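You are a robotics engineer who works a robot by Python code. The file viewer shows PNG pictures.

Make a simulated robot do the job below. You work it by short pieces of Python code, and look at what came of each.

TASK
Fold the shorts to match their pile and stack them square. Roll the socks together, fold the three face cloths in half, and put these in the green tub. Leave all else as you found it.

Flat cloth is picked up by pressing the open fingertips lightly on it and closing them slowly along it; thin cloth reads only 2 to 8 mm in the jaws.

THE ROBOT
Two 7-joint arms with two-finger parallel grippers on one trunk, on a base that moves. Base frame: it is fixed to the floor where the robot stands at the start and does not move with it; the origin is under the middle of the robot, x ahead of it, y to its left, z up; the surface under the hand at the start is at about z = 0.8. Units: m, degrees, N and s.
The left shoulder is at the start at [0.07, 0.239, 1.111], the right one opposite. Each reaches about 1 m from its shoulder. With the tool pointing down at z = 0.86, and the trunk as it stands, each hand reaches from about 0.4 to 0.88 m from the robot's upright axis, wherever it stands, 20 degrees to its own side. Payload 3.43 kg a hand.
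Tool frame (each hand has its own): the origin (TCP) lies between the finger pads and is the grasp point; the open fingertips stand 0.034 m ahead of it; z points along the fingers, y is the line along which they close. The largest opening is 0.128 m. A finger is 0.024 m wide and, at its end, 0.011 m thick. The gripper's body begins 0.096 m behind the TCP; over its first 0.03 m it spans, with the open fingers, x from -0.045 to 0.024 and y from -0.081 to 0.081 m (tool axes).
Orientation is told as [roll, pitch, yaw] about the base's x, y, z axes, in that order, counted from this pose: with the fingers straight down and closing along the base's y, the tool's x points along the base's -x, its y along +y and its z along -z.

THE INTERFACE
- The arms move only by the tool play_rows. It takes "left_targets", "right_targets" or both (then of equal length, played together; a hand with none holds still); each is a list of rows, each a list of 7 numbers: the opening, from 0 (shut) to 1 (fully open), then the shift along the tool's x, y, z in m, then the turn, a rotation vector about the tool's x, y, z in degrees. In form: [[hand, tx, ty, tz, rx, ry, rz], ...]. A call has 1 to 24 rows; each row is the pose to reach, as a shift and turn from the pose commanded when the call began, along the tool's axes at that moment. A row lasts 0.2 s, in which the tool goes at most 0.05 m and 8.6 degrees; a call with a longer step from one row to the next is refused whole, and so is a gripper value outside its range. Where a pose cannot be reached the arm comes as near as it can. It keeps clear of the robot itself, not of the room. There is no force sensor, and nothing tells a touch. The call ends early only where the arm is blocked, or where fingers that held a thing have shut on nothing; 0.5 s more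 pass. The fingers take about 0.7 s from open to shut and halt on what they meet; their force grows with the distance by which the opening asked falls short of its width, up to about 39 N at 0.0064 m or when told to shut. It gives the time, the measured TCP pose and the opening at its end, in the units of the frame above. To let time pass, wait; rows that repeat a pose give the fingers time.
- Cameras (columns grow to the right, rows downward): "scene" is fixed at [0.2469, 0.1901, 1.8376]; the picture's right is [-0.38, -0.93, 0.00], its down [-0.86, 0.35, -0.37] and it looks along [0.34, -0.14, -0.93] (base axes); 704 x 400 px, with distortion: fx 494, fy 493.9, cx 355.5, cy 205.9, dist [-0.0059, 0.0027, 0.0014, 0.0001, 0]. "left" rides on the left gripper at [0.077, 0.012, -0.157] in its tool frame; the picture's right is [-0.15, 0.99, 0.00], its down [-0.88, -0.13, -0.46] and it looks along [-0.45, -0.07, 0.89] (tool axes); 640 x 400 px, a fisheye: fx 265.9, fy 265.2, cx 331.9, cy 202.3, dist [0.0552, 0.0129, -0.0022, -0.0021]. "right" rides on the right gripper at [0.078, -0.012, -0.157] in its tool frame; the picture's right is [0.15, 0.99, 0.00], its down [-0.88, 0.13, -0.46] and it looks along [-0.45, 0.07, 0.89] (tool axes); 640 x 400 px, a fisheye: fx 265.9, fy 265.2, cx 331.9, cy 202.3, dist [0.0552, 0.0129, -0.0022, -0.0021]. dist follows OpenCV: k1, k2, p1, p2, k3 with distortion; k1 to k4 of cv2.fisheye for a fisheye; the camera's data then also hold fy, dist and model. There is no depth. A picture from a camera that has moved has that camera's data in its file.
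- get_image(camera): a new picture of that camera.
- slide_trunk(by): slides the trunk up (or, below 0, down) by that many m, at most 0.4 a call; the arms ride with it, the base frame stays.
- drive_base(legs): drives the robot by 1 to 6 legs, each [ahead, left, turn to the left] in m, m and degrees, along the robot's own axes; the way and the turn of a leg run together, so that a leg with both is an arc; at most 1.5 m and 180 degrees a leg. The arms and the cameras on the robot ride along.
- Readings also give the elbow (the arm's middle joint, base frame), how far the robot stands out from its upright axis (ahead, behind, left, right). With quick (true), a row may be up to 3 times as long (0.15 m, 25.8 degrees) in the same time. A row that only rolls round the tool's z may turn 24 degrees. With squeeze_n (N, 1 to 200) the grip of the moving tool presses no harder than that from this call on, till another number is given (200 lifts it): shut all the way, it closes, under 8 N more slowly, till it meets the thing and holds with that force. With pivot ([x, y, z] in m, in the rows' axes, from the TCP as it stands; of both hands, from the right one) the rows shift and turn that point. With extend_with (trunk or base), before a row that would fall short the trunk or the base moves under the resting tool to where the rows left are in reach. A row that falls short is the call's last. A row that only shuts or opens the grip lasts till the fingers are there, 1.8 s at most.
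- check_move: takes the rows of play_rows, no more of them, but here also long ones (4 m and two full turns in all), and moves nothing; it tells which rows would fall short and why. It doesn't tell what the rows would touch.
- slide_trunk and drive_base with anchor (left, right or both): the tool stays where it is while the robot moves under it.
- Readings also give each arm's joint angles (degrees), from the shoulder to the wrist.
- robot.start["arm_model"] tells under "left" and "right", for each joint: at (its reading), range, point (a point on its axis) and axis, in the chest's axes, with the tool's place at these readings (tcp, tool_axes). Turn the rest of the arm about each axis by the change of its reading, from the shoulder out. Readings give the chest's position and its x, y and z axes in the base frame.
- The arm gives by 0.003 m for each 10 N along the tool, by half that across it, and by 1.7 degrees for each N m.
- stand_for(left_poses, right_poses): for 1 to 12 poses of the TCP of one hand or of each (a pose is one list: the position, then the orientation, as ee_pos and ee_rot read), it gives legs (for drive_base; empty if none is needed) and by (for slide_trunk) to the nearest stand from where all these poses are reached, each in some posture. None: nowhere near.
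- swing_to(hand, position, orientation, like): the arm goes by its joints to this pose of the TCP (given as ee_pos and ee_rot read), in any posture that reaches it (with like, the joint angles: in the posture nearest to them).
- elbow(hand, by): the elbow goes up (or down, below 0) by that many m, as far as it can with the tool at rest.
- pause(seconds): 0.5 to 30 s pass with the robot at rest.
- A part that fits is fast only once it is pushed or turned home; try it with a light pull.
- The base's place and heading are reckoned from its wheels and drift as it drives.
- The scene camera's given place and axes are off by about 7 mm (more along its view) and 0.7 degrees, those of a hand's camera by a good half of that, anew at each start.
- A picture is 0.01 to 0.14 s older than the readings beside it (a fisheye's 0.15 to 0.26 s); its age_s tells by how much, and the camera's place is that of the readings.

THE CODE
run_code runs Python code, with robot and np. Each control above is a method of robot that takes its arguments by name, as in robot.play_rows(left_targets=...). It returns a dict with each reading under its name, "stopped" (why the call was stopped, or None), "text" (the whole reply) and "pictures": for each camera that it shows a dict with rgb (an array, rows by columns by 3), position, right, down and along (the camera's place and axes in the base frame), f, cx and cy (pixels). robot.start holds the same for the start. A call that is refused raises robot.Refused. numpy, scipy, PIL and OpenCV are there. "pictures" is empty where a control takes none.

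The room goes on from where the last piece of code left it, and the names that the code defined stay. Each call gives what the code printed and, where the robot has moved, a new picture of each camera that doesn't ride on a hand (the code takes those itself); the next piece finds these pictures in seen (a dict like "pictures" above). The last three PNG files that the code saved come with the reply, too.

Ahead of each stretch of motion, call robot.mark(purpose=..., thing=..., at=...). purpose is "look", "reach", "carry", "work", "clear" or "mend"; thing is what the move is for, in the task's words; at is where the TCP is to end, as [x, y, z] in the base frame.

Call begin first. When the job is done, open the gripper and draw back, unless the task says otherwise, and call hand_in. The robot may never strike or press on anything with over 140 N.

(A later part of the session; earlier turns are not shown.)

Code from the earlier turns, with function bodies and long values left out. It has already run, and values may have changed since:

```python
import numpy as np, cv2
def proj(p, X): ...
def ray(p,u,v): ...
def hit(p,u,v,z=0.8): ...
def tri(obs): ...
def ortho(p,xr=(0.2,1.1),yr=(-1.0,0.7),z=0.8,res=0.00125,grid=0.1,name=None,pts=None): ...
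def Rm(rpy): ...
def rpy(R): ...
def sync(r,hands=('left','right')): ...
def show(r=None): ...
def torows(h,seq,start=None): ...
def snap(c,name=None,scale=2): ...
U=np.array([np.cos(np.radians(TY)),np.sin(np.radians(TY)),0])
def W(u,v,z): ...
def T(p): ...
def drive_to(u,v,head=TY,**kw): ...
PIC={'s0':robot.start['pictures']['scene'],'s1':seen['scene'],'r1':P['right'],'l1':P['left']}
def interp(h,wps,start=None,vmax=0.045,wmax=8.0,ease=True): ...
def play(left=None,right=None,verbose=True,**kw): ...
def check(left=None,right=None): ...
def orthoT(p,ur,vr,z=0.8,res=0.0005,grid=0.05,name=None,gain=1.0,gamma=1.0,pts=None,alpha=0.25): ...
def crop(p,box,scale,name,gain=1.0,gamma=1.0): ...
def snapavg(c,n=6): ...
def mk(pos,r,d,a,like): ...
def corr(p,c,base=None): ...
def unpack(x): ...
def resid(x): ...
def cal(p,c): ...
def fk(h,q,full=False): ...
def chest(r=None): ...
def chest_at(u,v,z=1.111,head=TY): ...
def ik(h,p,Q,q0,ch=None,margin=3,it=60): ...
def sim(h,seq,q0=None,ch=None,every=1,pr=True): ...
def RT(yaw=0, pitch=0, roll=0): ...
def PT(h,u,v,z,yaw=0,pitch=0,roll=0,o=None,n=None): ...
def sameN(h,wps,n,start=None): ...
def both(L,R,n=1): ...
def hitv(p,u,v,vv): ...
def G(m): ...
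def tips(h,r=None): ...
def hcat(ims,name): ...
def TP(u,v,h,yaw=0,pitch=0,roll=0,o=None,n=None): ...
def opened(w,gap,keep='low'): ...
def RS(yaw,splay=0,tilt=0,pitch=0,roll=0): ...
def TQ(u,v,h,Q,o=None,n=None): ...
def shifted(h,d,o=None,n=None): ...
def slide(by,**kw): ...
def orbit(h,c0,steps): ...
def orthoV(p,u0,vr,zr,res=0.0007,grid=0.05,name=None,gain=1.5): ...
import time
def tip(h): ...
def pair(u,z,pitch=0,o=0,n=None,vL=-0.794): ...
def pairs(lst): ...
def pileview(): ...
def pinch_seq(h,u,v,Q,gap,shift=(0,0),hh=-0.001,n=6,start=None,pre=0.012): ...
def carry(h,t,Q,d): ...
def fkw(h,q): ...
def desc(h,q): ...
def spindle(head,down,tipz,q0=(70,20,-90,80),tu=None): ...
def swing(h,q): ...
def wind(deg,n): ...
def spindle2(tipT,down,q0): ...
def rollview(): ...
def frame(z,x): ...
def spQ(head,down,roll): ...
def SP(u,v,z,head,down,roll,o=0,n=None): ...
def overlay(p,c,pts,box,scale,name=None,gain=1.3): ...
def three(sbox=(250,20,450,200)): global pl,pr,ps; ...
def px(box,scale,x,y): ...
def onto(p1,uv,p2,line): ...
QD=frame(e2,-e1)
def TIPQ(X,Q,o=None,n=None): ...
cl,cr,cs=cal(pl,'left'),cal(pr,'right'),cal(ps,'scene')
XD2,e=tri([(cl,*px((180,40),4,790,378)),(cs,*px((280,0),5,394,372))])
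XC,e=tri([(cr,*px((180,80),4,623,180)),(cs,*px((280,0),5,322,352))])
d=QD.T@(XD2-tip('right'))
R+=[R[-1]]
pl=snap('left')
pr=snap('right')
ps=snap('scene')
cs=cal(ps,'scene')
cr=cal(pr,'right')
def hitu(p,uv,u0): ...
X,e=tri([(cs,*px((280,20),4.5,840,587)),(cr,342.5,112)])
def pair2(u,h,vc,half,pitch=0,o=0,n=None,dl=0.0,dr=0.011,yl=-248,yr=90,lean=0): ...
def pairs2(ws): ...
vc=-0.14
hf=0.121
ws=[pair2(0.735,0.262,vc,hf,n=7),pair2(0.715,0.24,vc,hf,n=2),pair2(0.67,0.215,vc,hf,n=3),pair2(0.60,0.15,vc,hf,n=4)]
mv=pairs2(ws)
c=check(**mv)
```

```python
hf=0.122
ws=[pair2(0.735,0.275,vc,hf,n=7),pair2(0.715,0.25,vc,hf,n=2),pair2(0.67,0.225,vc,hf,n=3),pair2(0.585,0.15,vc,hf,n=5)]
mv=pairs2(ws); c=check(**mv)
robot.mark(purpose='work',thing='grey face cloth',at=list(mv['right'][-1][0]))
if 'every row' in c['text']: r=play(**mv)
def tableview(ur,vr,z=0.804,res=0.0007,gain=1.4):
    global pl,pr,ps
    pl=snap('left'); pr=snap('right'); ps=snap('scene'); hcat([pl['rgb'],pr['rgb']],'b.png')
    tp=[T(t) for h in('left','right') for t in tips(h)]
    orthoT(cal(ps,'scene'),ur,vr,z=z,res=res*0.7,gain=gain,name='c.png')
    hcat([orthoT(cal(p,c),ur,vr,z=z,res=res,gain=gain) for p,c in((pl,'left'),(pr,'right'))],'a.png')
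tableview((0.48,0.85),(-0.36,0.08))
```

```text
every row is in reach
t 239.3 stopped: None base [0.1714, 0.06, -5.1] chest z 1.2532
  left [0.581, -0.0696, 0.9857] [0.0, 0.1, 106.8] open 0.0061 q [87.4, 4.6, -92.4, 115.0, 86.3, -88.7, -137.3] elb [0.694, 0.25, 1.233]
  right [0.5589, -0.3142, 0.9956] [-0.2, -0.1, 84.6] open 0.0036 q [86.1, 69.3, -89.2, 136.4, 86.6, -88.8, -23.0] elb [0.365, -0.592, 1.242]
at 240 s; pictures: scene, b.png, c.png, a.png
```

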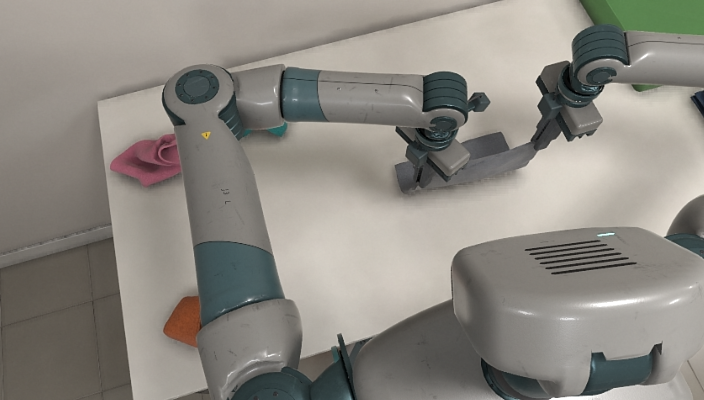

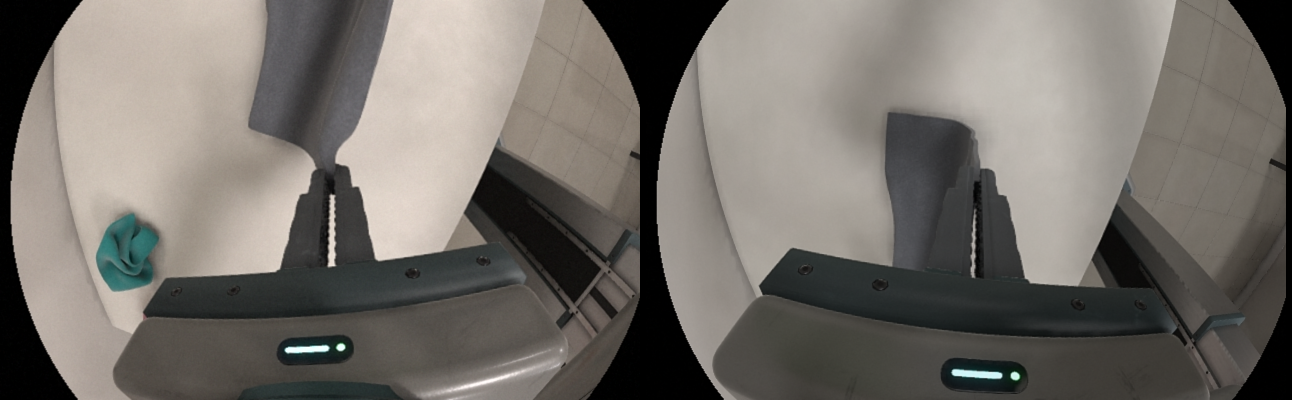

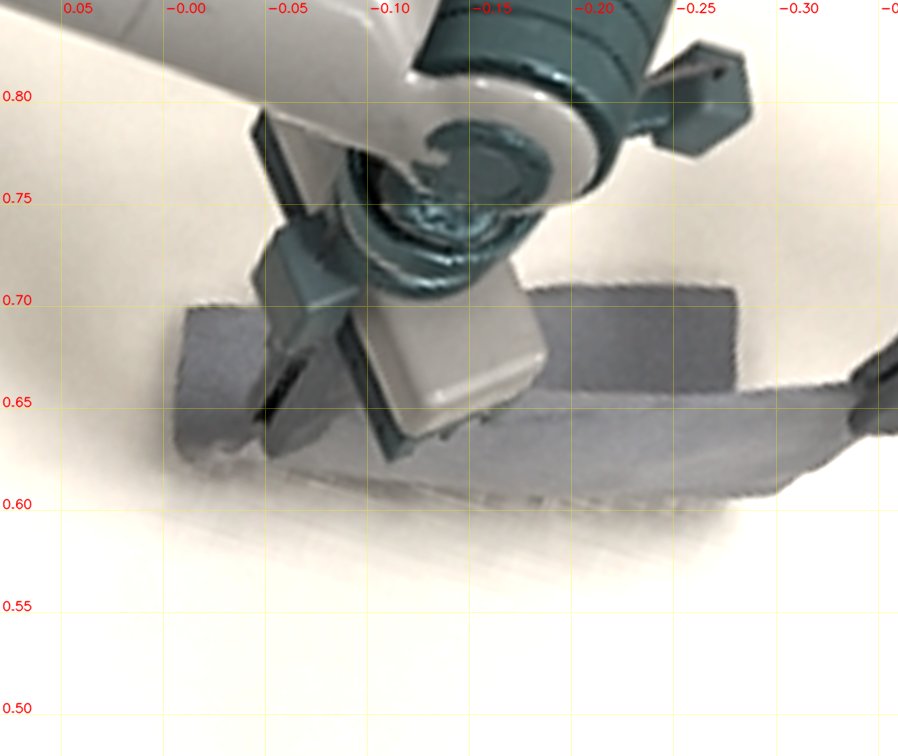

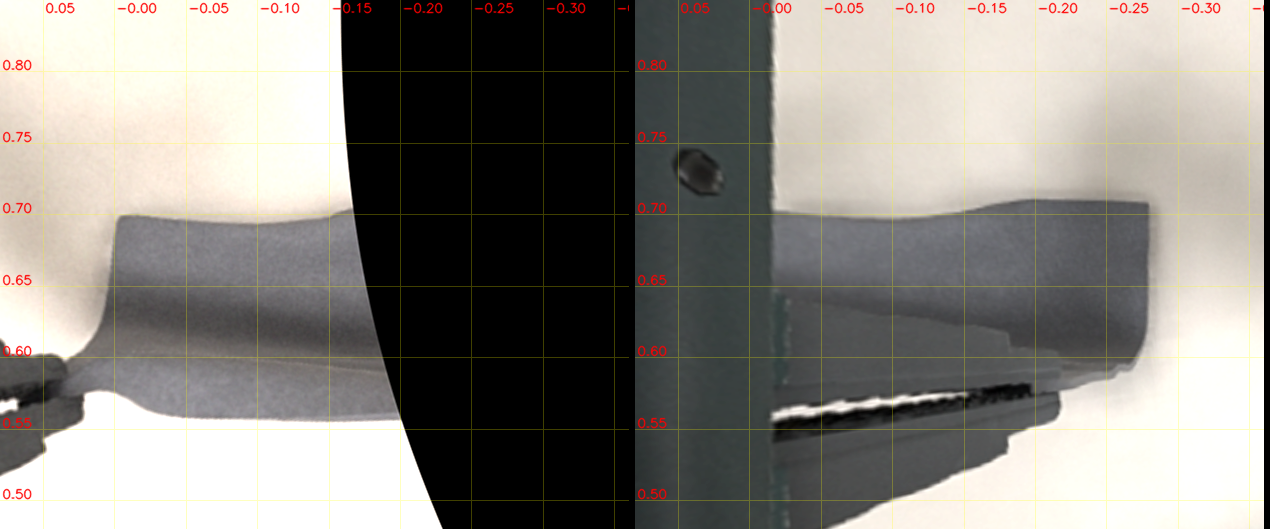

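```python
ws=[pair2(0.582,0.118,vc,hf,-3,n=2),pair2(0.615,0.075,vc,hf,-15,n=3,lean=0.4),pair2(0.655,0.035,vc,hf,-27,n=3,lean=0.8),pair2(0.669,0.016,vc,hf,-32,n=2,lean=1,dr=0.014)]
mv=pairs2(ws); c=check(**mv)
robot.mark(purpose='work',thing='grey face cloth',at=list(mv['right'][-1][0]))
if 'every row' in c['text']: r=play(**mv)
tableview((0.48,0.8),(-0.36,0.08))
```

```text
left hand would fall short: row 8, 9, 10 (row 8: joint 7 at its end (1 is at the shoulder); short by 0.009 m and 2.0 degrees; another posture of the arm reaches the last pose; with extend_with the robot looks for a place from which the rows are in reach)
at 240 s; pictures: scene, b.png, c.png, a.png
```

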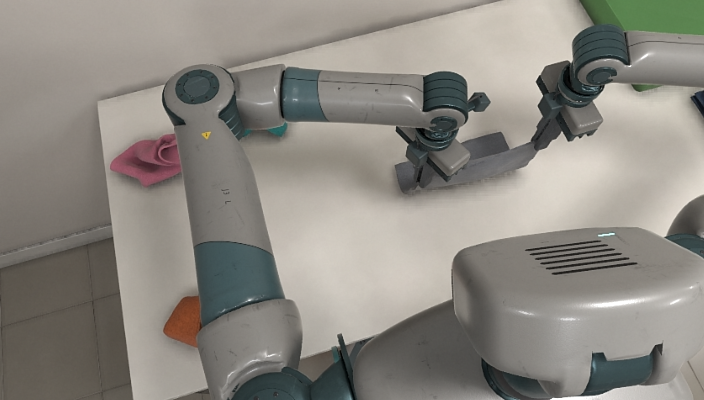

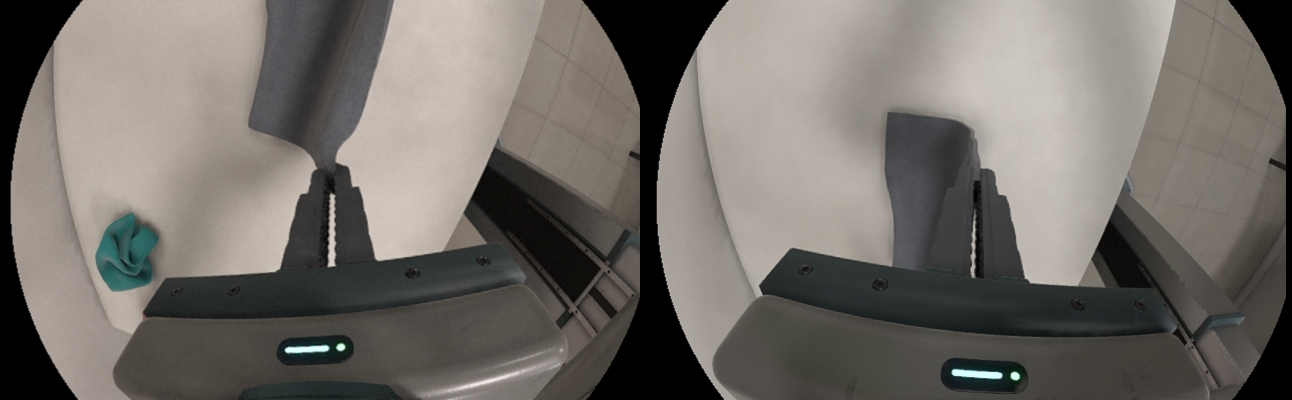

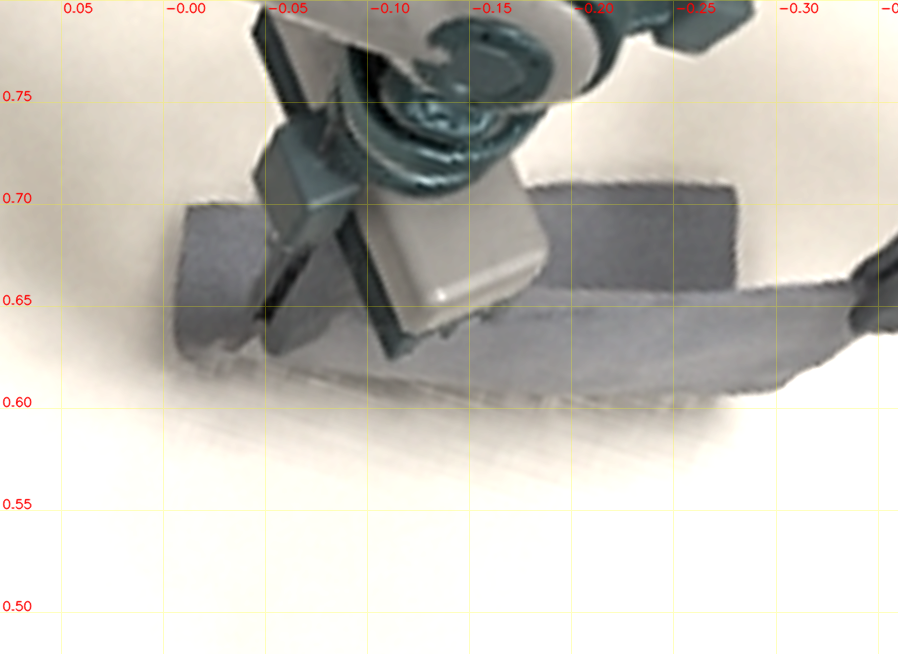

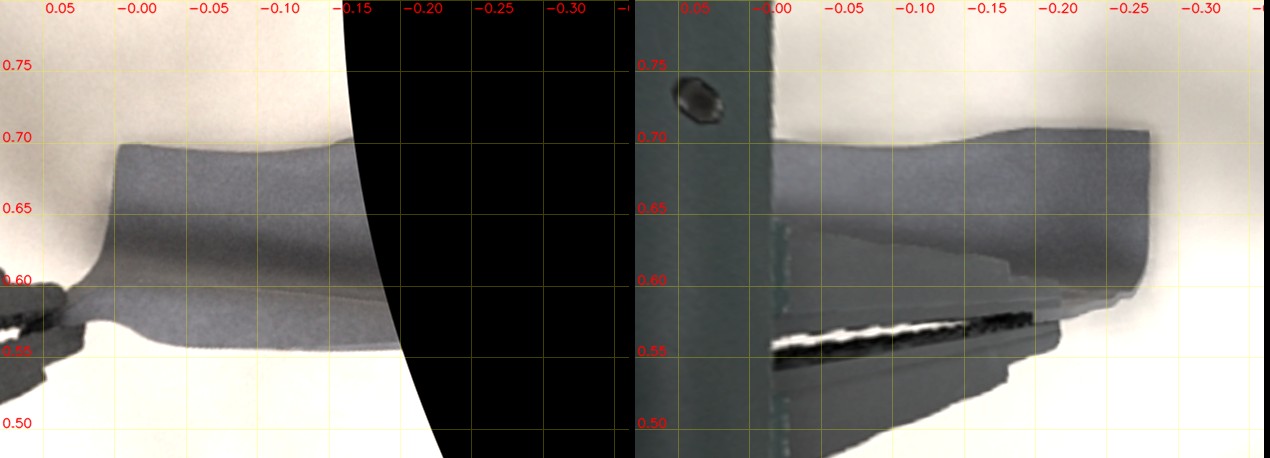

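```python
Lw=[TQ(0.582,vc+hf,0.118,RT(-248,-3),0,2),TQ(0.615,vc+hf,0.075,RT(-246,-12),0,3),TQ(0.655,vc+hf,0.035,RT(-241,-20),0,3),TQ(0.669,vc+hf,0.016,RT(-238,-23),0,2)]
mv=dict(left=interp('left',Lw),right=interp('right',[w[1] for w in ws])); c=check(**mv)
robot.mark(purpose='work',thing='grey face cloth',at=list(mv['right'][-1][0]))
if 'every row' in c['text']: r=play(**mv)
tableview((0.48,0.8),(-0.36,0.08))
```

```text
every row is in reach
t 243.1 stopped: None base [0.1714, 0.06, -5.1] chest z 1.2516
  left [0.6792, -0.0785, 0.8493] [19.5, -12.0, 114.7] open 0.0061 q [73.5, 2.4, -93.8, 74.8, 96.7, -88.2, -165.6] elb [0.674, 0.235, 1.128]
  right [0.6742, -0.3243, 0.8455] [31.9, -0.2, 84.6] open 0.0036 q [75.6, 43.5, -98.1, 81.6, 101.8, -95.6, -52.3] elb [0.515, -0.489, 1.165]
at 243 s; pictures: scene, b.png, c.png, a.png
```

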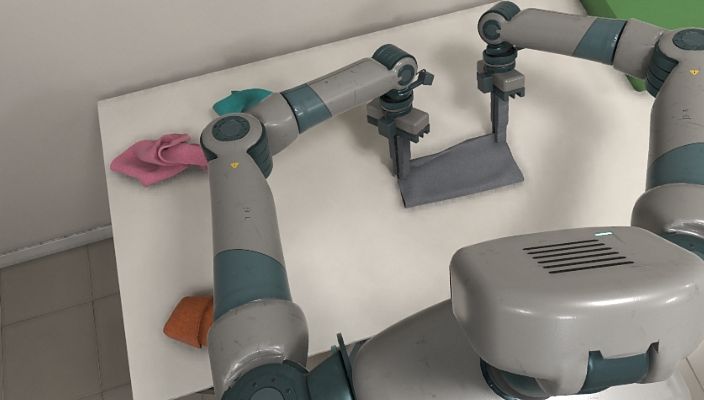

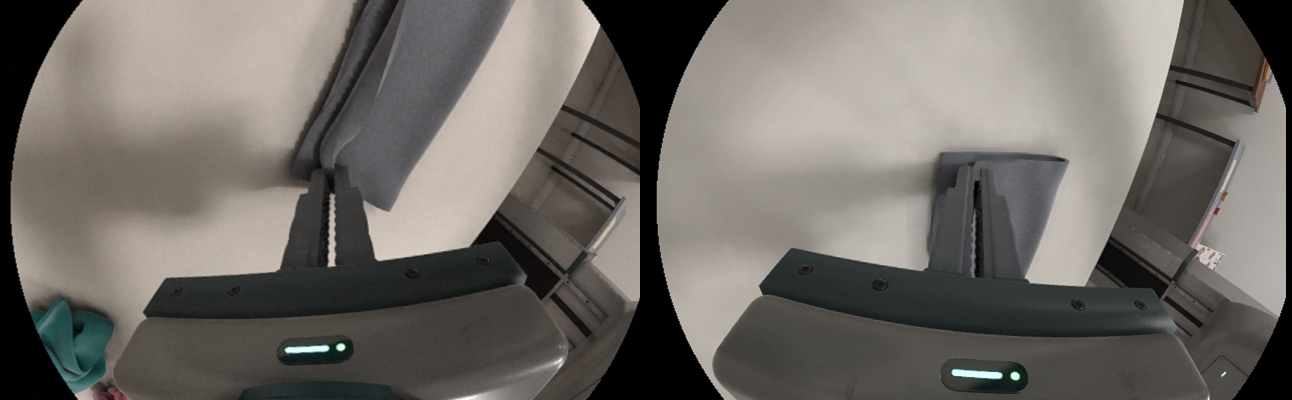

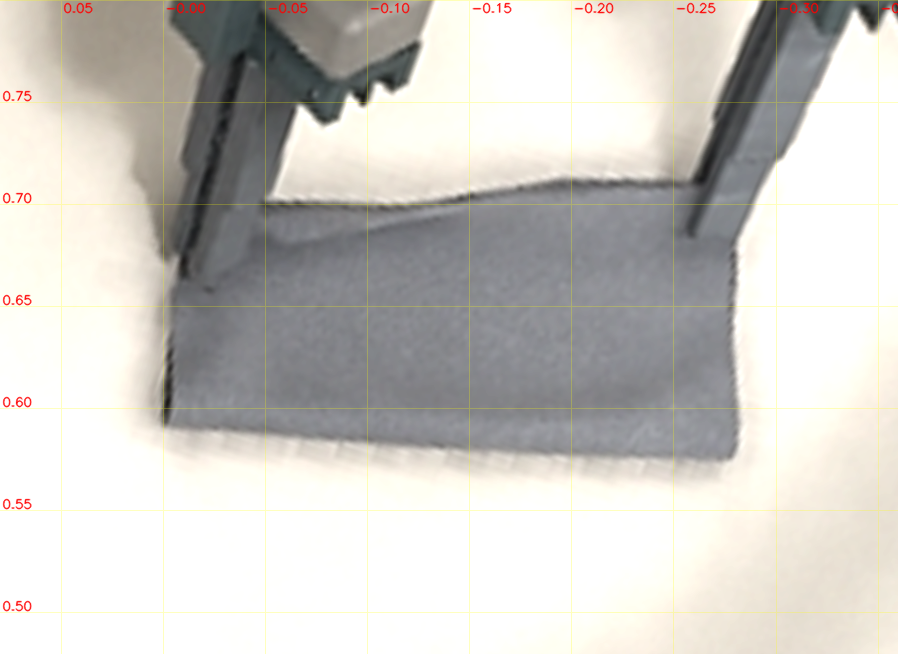

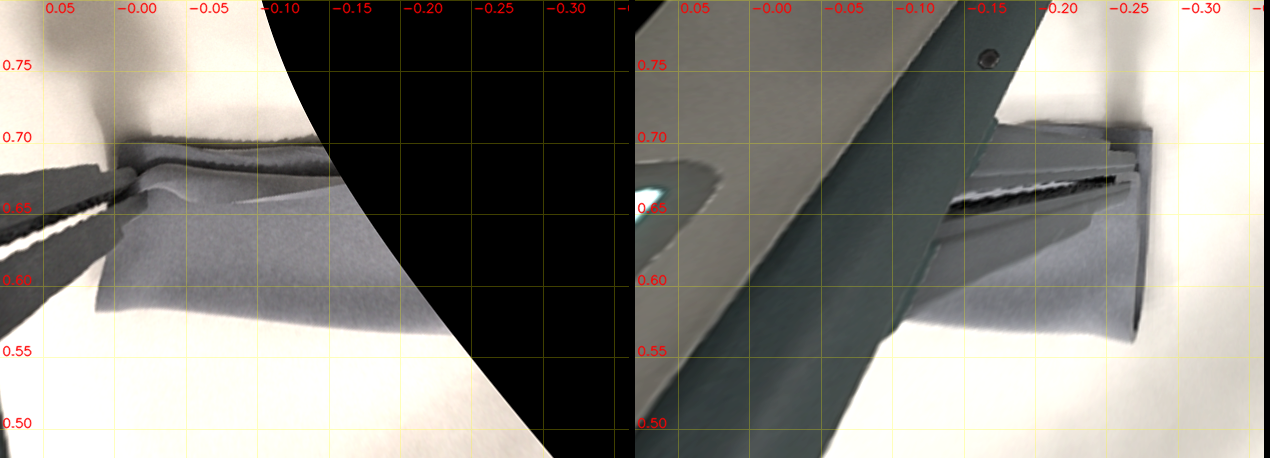

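```python
wl=TQ(0.655,vc+hf,0.013,RT(-238,-23),0,2); wr=TQ(0.683,vc-hf-0.002,0.013,RT(90,-32),0,2)
L=interp('left',[wl,opened(wl,0.06)[:3]+(3,)]); R=interp('right',[wr,opened(wr,0.05)[:3]+(3,)])
robot.mark(purpose='work',thing='grey face cloth',at=list(wr[0]))
r=play(left=L,right=R)
tableview((0.48,0.8),(-0.36,0.08))
```

```text
t 244.5 stopped: None base [0.1714, 0.06, -5.1] chest z 1.2518
  left [0.6418, -0.0893, 0.8552] [19.4, -12.1, 114.7] open 0.0601 q [73.6, 2.1, -94.6, 81.1, 96.7, -86.7, -159.2] elb [0.674, 0.233, 1.128]
  right [0.6552, -0.3248, 0.8547] [32.0, -0.3, 84.6] open 0.05 q [75.8, 46.1, -97.7, 86.6, 101.9, -95.6, -49.8] elb [0.502, -0.502, 1.169]
at 245 s; pictures: scene, b.png, c.png, a.png
```

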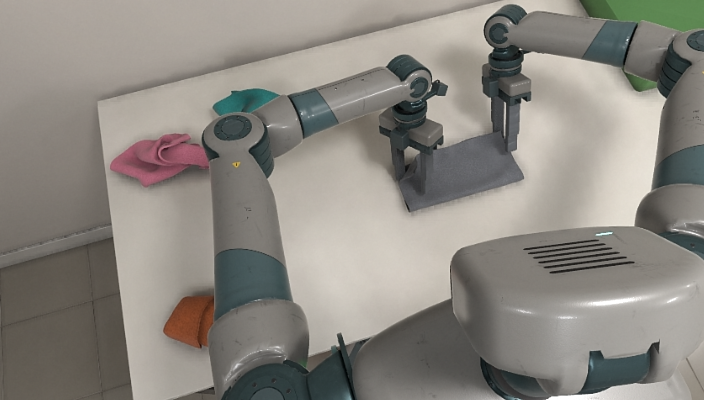

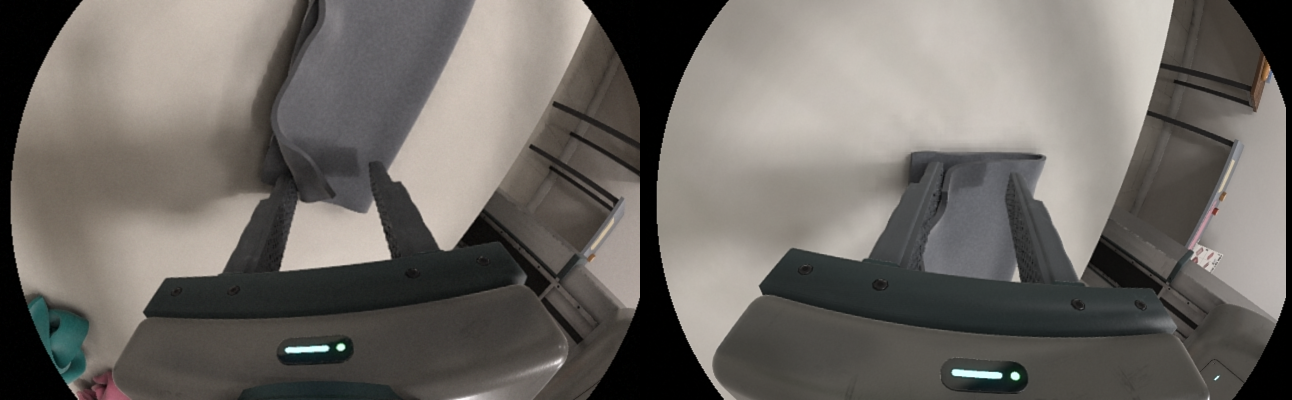

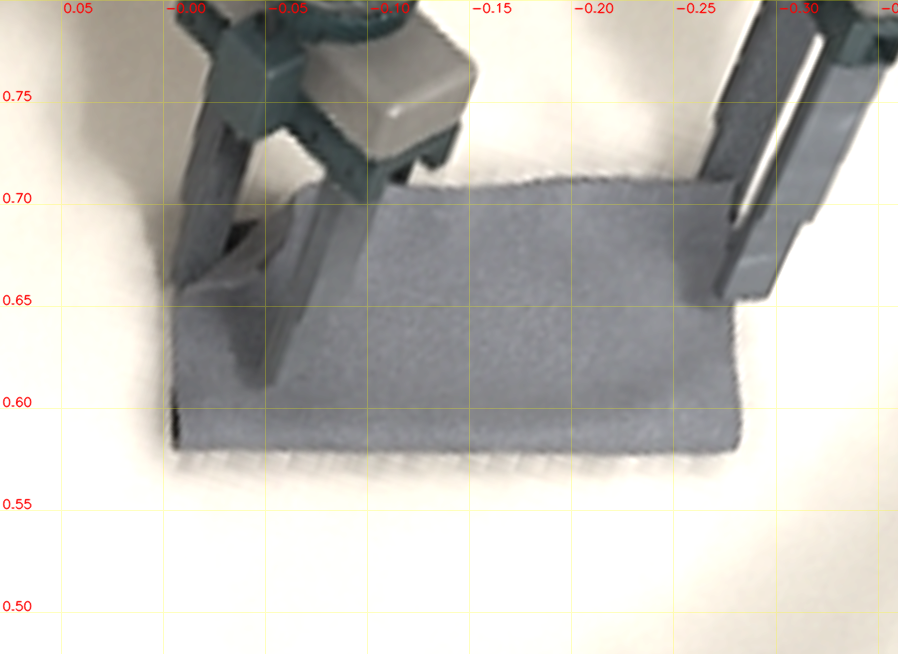

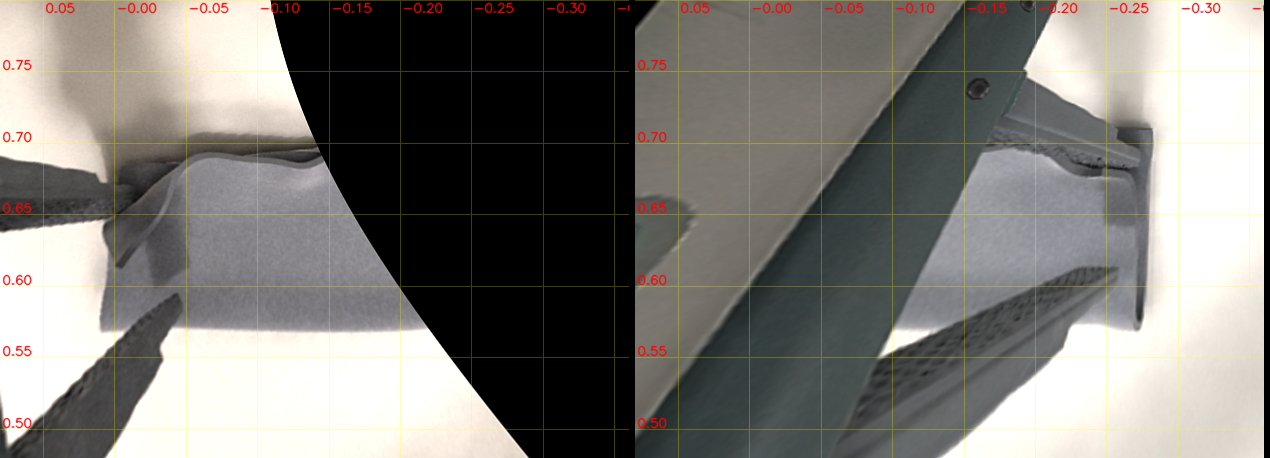

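```python
L=interp('left',[TQ(0.64,-0.024,0.016,RT(-235),G(0.06),4),TQ(0.735,0.02,0.008,RT(-235),G(0.06),6),TQ(0.76,0.06,0.11,RT(-215),G(0.06),3)])
R=interp('right',[TQ(0.672,-0.264,0.014,RT(90),G(0.05),4),TQ(0.745,-0.264,0.008,RT(90),G(0.05),6),TQ(0.78,-0.25,0.11,RT(80),G(0.05),3)])
c=check(left=L,right=R)
robot.mark(purpose='clear',thing='grey face cloth',at=list(R[-1][0]))
if 'every row' in c['text']: r=play(left=L,right=R)
tableview((0.48,0.8),(-0.36,0.08))
```

```text
every row is in reach
t 247.7 stopped: None base [0.1714, 0.06, -5.1] chest z 1.2515
  left [0.7631, -0.0073, 0.9462] [-0.1, 0.2, 139.9] open 0.0601 q [86.1, 14.6, -94.8, 93.4, 85.4, -84.2, -135.4] elb [0.694, 0.325, 1.22]
  right [0.7544, -0.32, 0.9447] [0.0, 0.0, 74.8] open 0.05 q [84.7, 50.8, -92.7, 99.6, 85.3, -83.7, -31.0] elb [0.485, -0.526, 1.223]
at 248 s; pictures: scene, b.png, c.png, a.png
```

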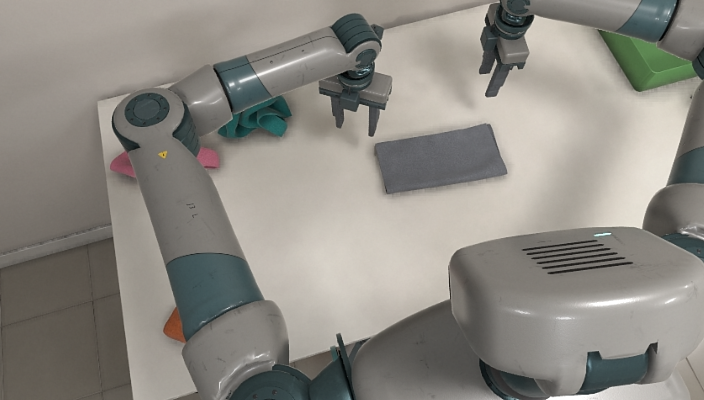

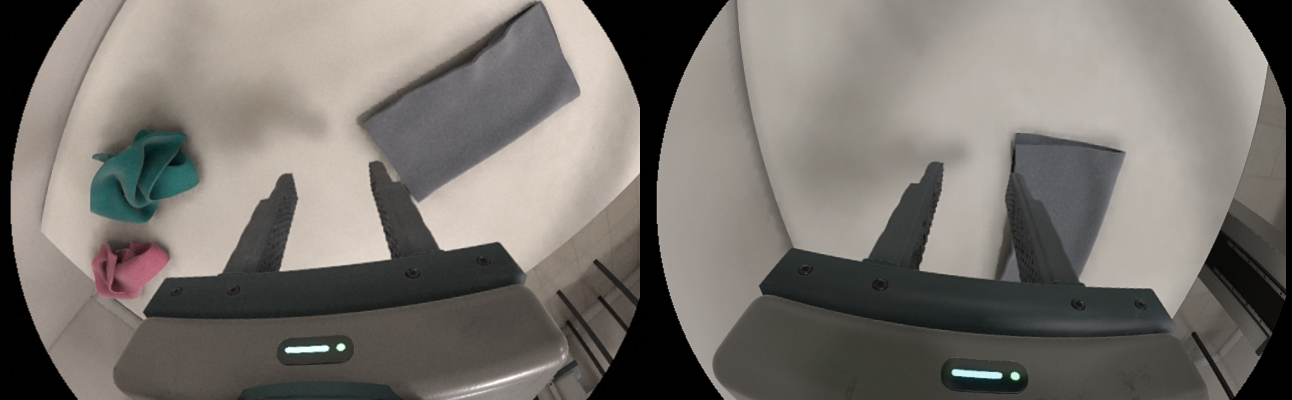

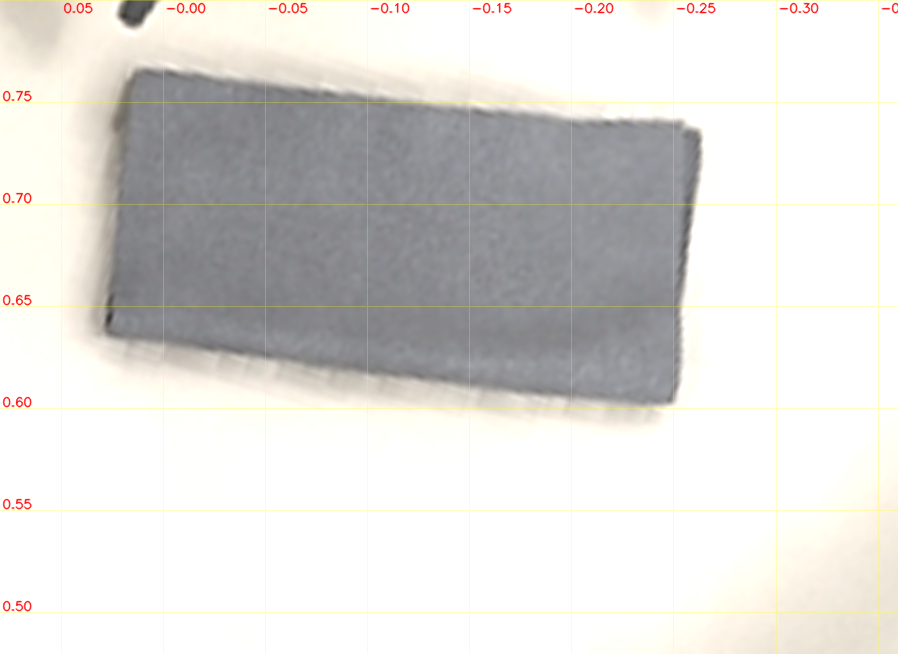

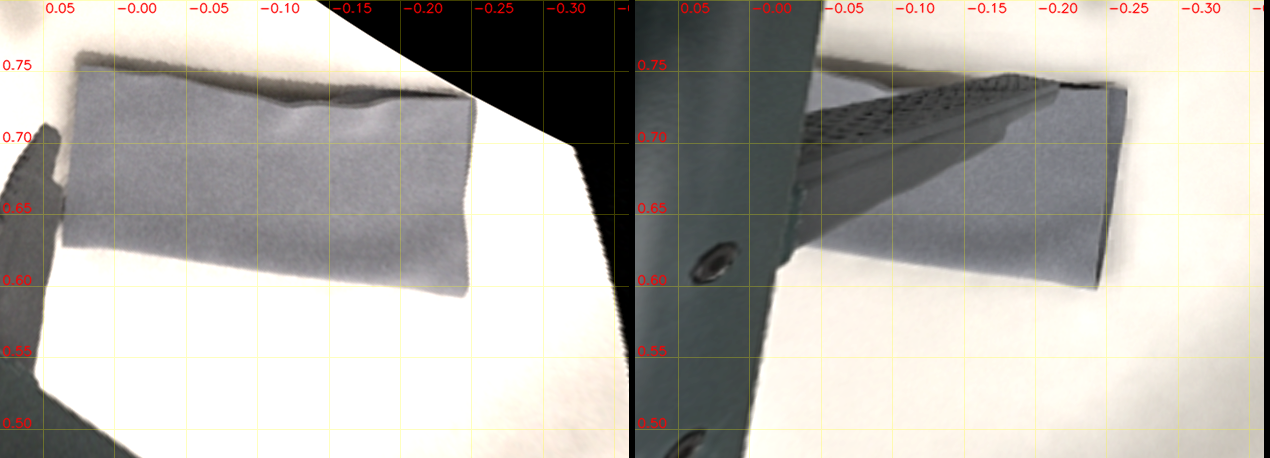

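```python
PIC['l7']=snapavg('left')
hcat([crop(PIC['l7'],(75,115,215,240),5,None,gain=1.9),crop(PIC['l7'],(80,225,185,310),6,None,gain=1.6)],'a.png')
hcat([crop(PIC['r5'],(490,145,590,245),6.5,None,gain=1.9),crop(PIC['r4'],(495,165,595,265),6.5,None,gain=1.9)],'b.png')
hcat([crop(PIC['l6'],(290,0,480,130),3.6,None,gain=1.9),crop(PIC['s2'],(205,80,300,145),7,None,gain=1.7)],'c.png')
```

```text
at 248 s; pictures: a.png, b.png, c.png
```

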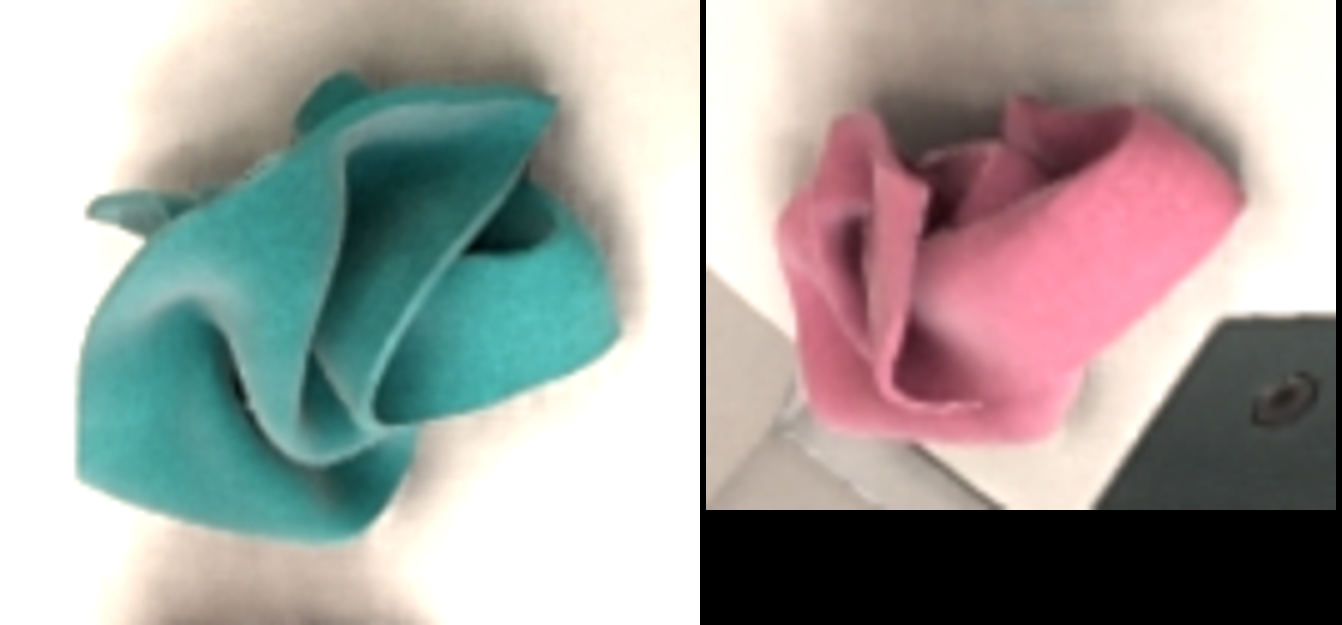

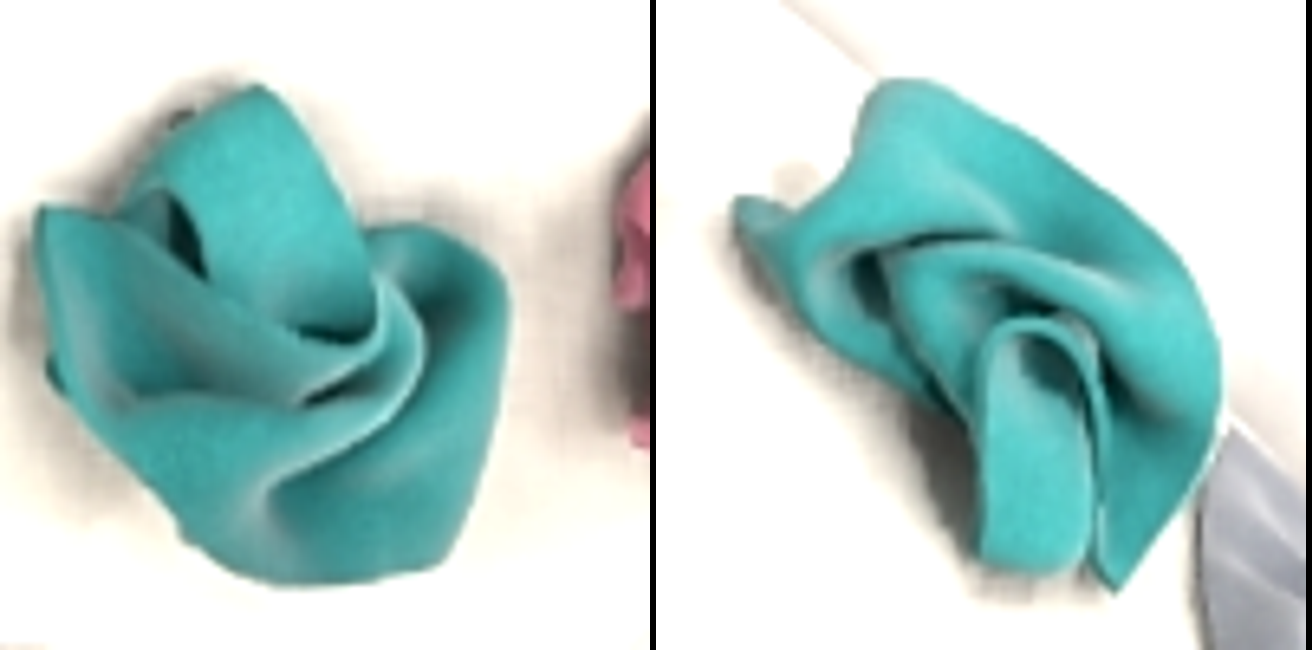

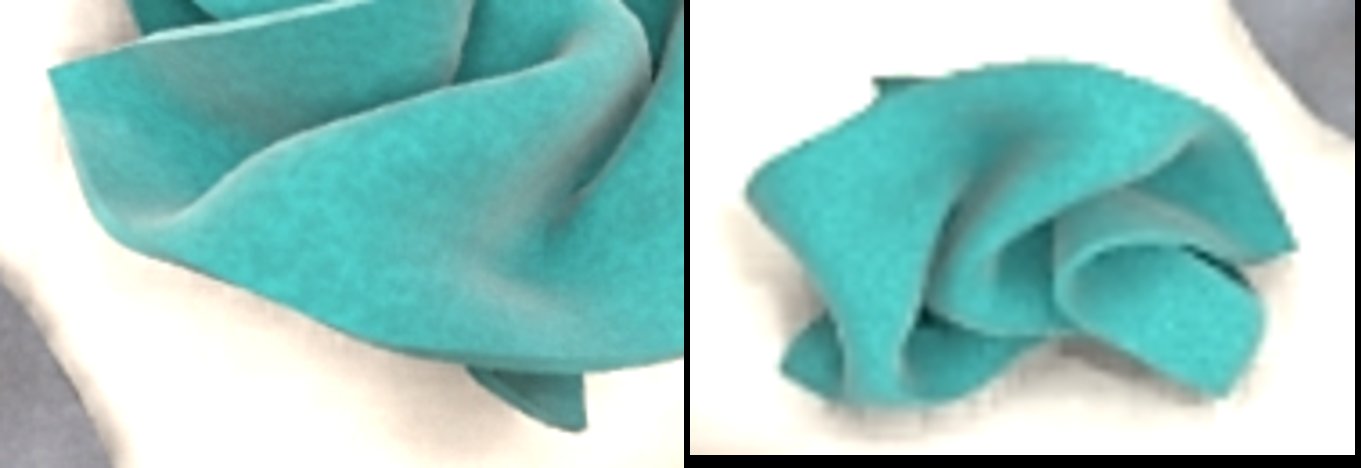

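```python
cL={k:cal(PIC[k],'left') for k in('l5','l6','l7')}; cR={k:cal(PIC[k],'right') for k in('r4','r5','r6')}
o=[(cL['l7'],*px((75,115),5,558,97)),(cR['r5'],*px((490,145),6.5,40,208)),(cL['l6'],*px((290,0),3.6,49,69)),(cL['l5'],*px((300,30),4.6,83,397))]
XT,e=tri(o); print(T(XT).round(3),np.round(e,4))
def edge3d(pA,lineA,pB,lineB,n=6):
    """points of polyline A matched to polyline B by the epipolar line"""
    LB=np.vstack([np.linspace(a,b,40) for a,b in zip(lineB[:-1],lineB[1:])]); out=[]
    for a in lineA:
        rs=[tri([(pA,*a),(pB,*q)]) for q in LB]; i=int(np.argmin([r[1][0] for r in rs])); out.append((T(rs[i][0]).round(3),round(rs[i][1][0],4),i))
    return out
f6=lambda x,y:px((290,0),3.6,x,y); f7=lambda x,y:px((75,115),5,x,y); f5=lambda x,y:px((490,145),6.5,x,y)
print('ridge edge',edge3d(cL['l6'],[f6(100,55),f6(150,40),f6(250,20),f6(350,3)],cL['l7'],[f7(558,97),f7(520,165),f7(465,235),f7(400,320),f7(370,410)]))
print('far edge',edge3d(cL['l6'],[f6(62,120),f6(80,180),f6(110,230)],cL['l7'],[f7(558,97),f7(480,85),f7(400,88),f7(345,115),f7(290,155)]))
```

```text
[0.904 0.179 0.806] [0.0054 0.0039 0.0017 0.0011]
ridge edge [(array([0.905, 0.191, 0.792]), 0.0012, 0), (array([0.906, 0.203, 0.784]), 0.0, 11), (array([0.903, 0.226, 0.789]), 0.0, 52), (array([0.898, 0.244, 0.818]), 0.0, 100)]
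far edge [(array([0.913, 0.182, 0.832]), 0.0, 45), (array([0.92 , 0.185, 0.851]), 0.0, 85), (array([0.92 , 0.19 , 0.885]), 0.0004, 159)]
at 248 s; pictures: none, as the robot has not moved
```

```python
inw=np.array([0.59,0.81]); c0=np.array([0.904,0.179])+inw*0.018
Lw=[TQ(0.83,0.13,0.14,RT(-125),G(0.05)),TQ(c0[0],c0[1],0.085,RT(-36),G(0.046))]
mv=both(Lw,[TQ(0.72,-0.12,0.235,RT(90,0,50),G(0.085))]); print(len(mv['left'])); c=check(**mv)
robot.mark(purpose='reach',thing='teal face cloth',at=list(W(c0[0],c0[1],0.835)))
if 'every row' in c['text']: r=play(**mv)
pl=snapavg('left',4); PIC['l8']=pl; pr=snap('right')
crop(pl,(200,20,520,260),4,'left.png',gain=1.7)
orthoT(cal(pl,'left'),(0.83,1.0),(0.12,0.32),z=0.806,res=0.00025,grid=0.02,gain=1.7,name='a.png',pts=[T(t) for t in tips('left')]);
```

```text
23
every row is in reach
t 253.3 stopped: None base [0.1714, 0.06, -5.1] chest z 1.2514
  left [0.9293, 0.1115, 0.9212] [-0.1, 0.0, -41.3] open 0.0482 q [82.9, 18.3, -91.4, 63.4, 85.5, -83.6, 9.7] elb [0.688, 0.353, 1.2]
  right [0.7044, -0.2109, 1.0575] [0.0, -50.2, 84.5] open 0.085 q [72.9, 63.2, -73.7, 108.8, 122.3, -60.1, -55.6] elb [0.399, -0.575, 1.196]
at 253 s; pictures: scene, left.png, a.png
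```

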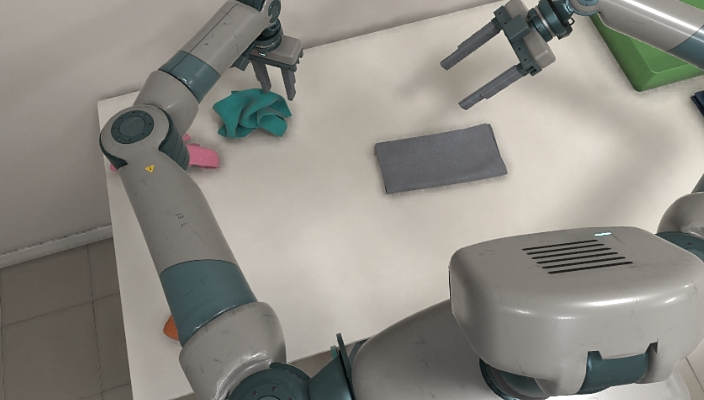

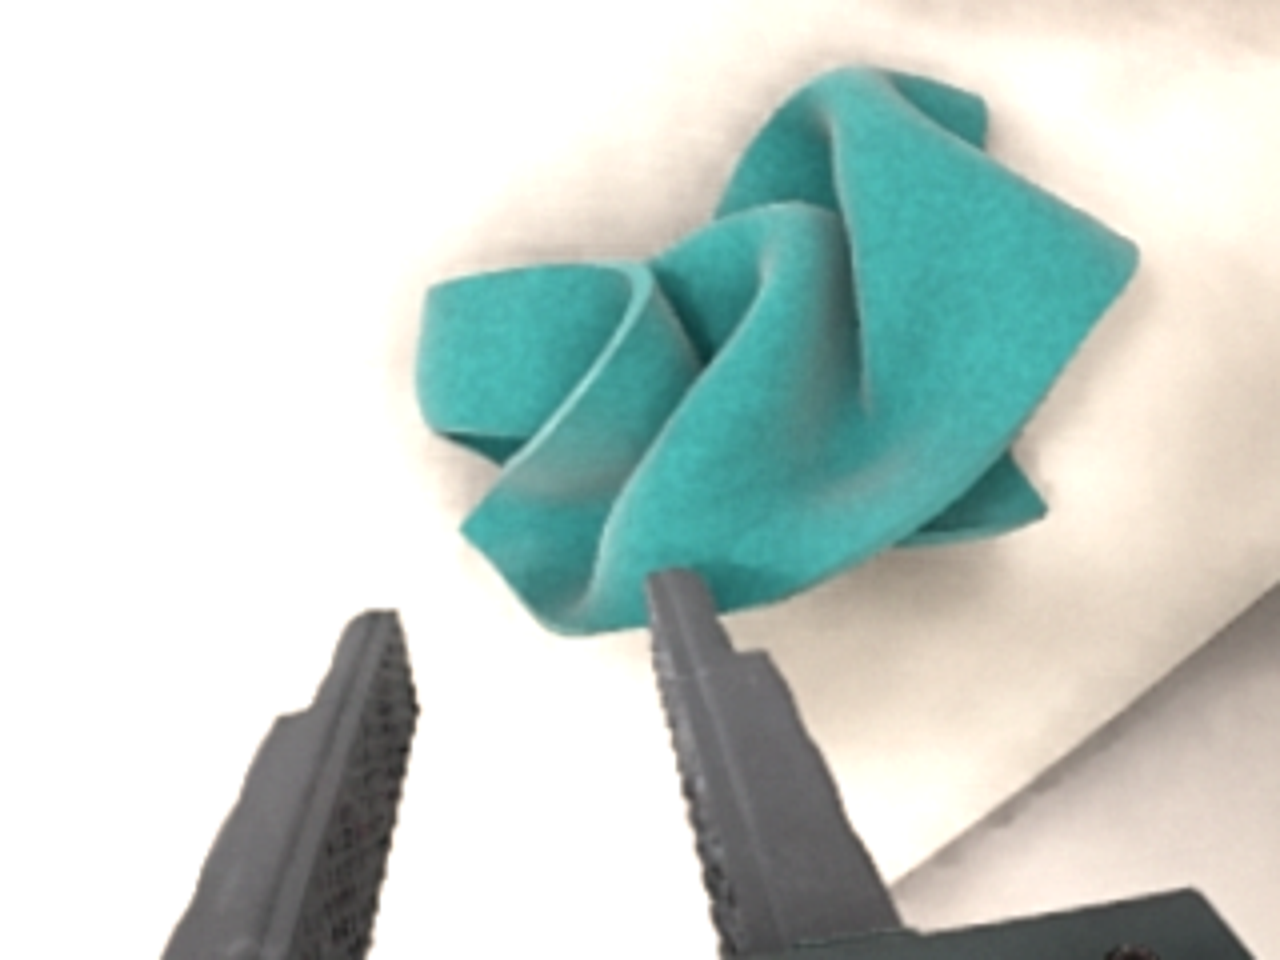

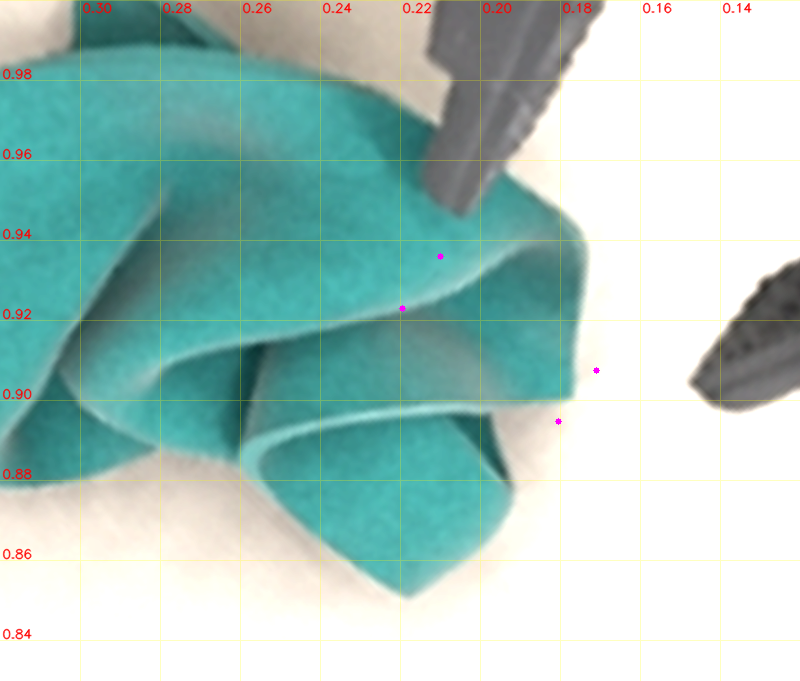

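```python
import time
three((200,20,400,200))
```

```text
at 253 s; pictures: left.png, right.png, a.png
```

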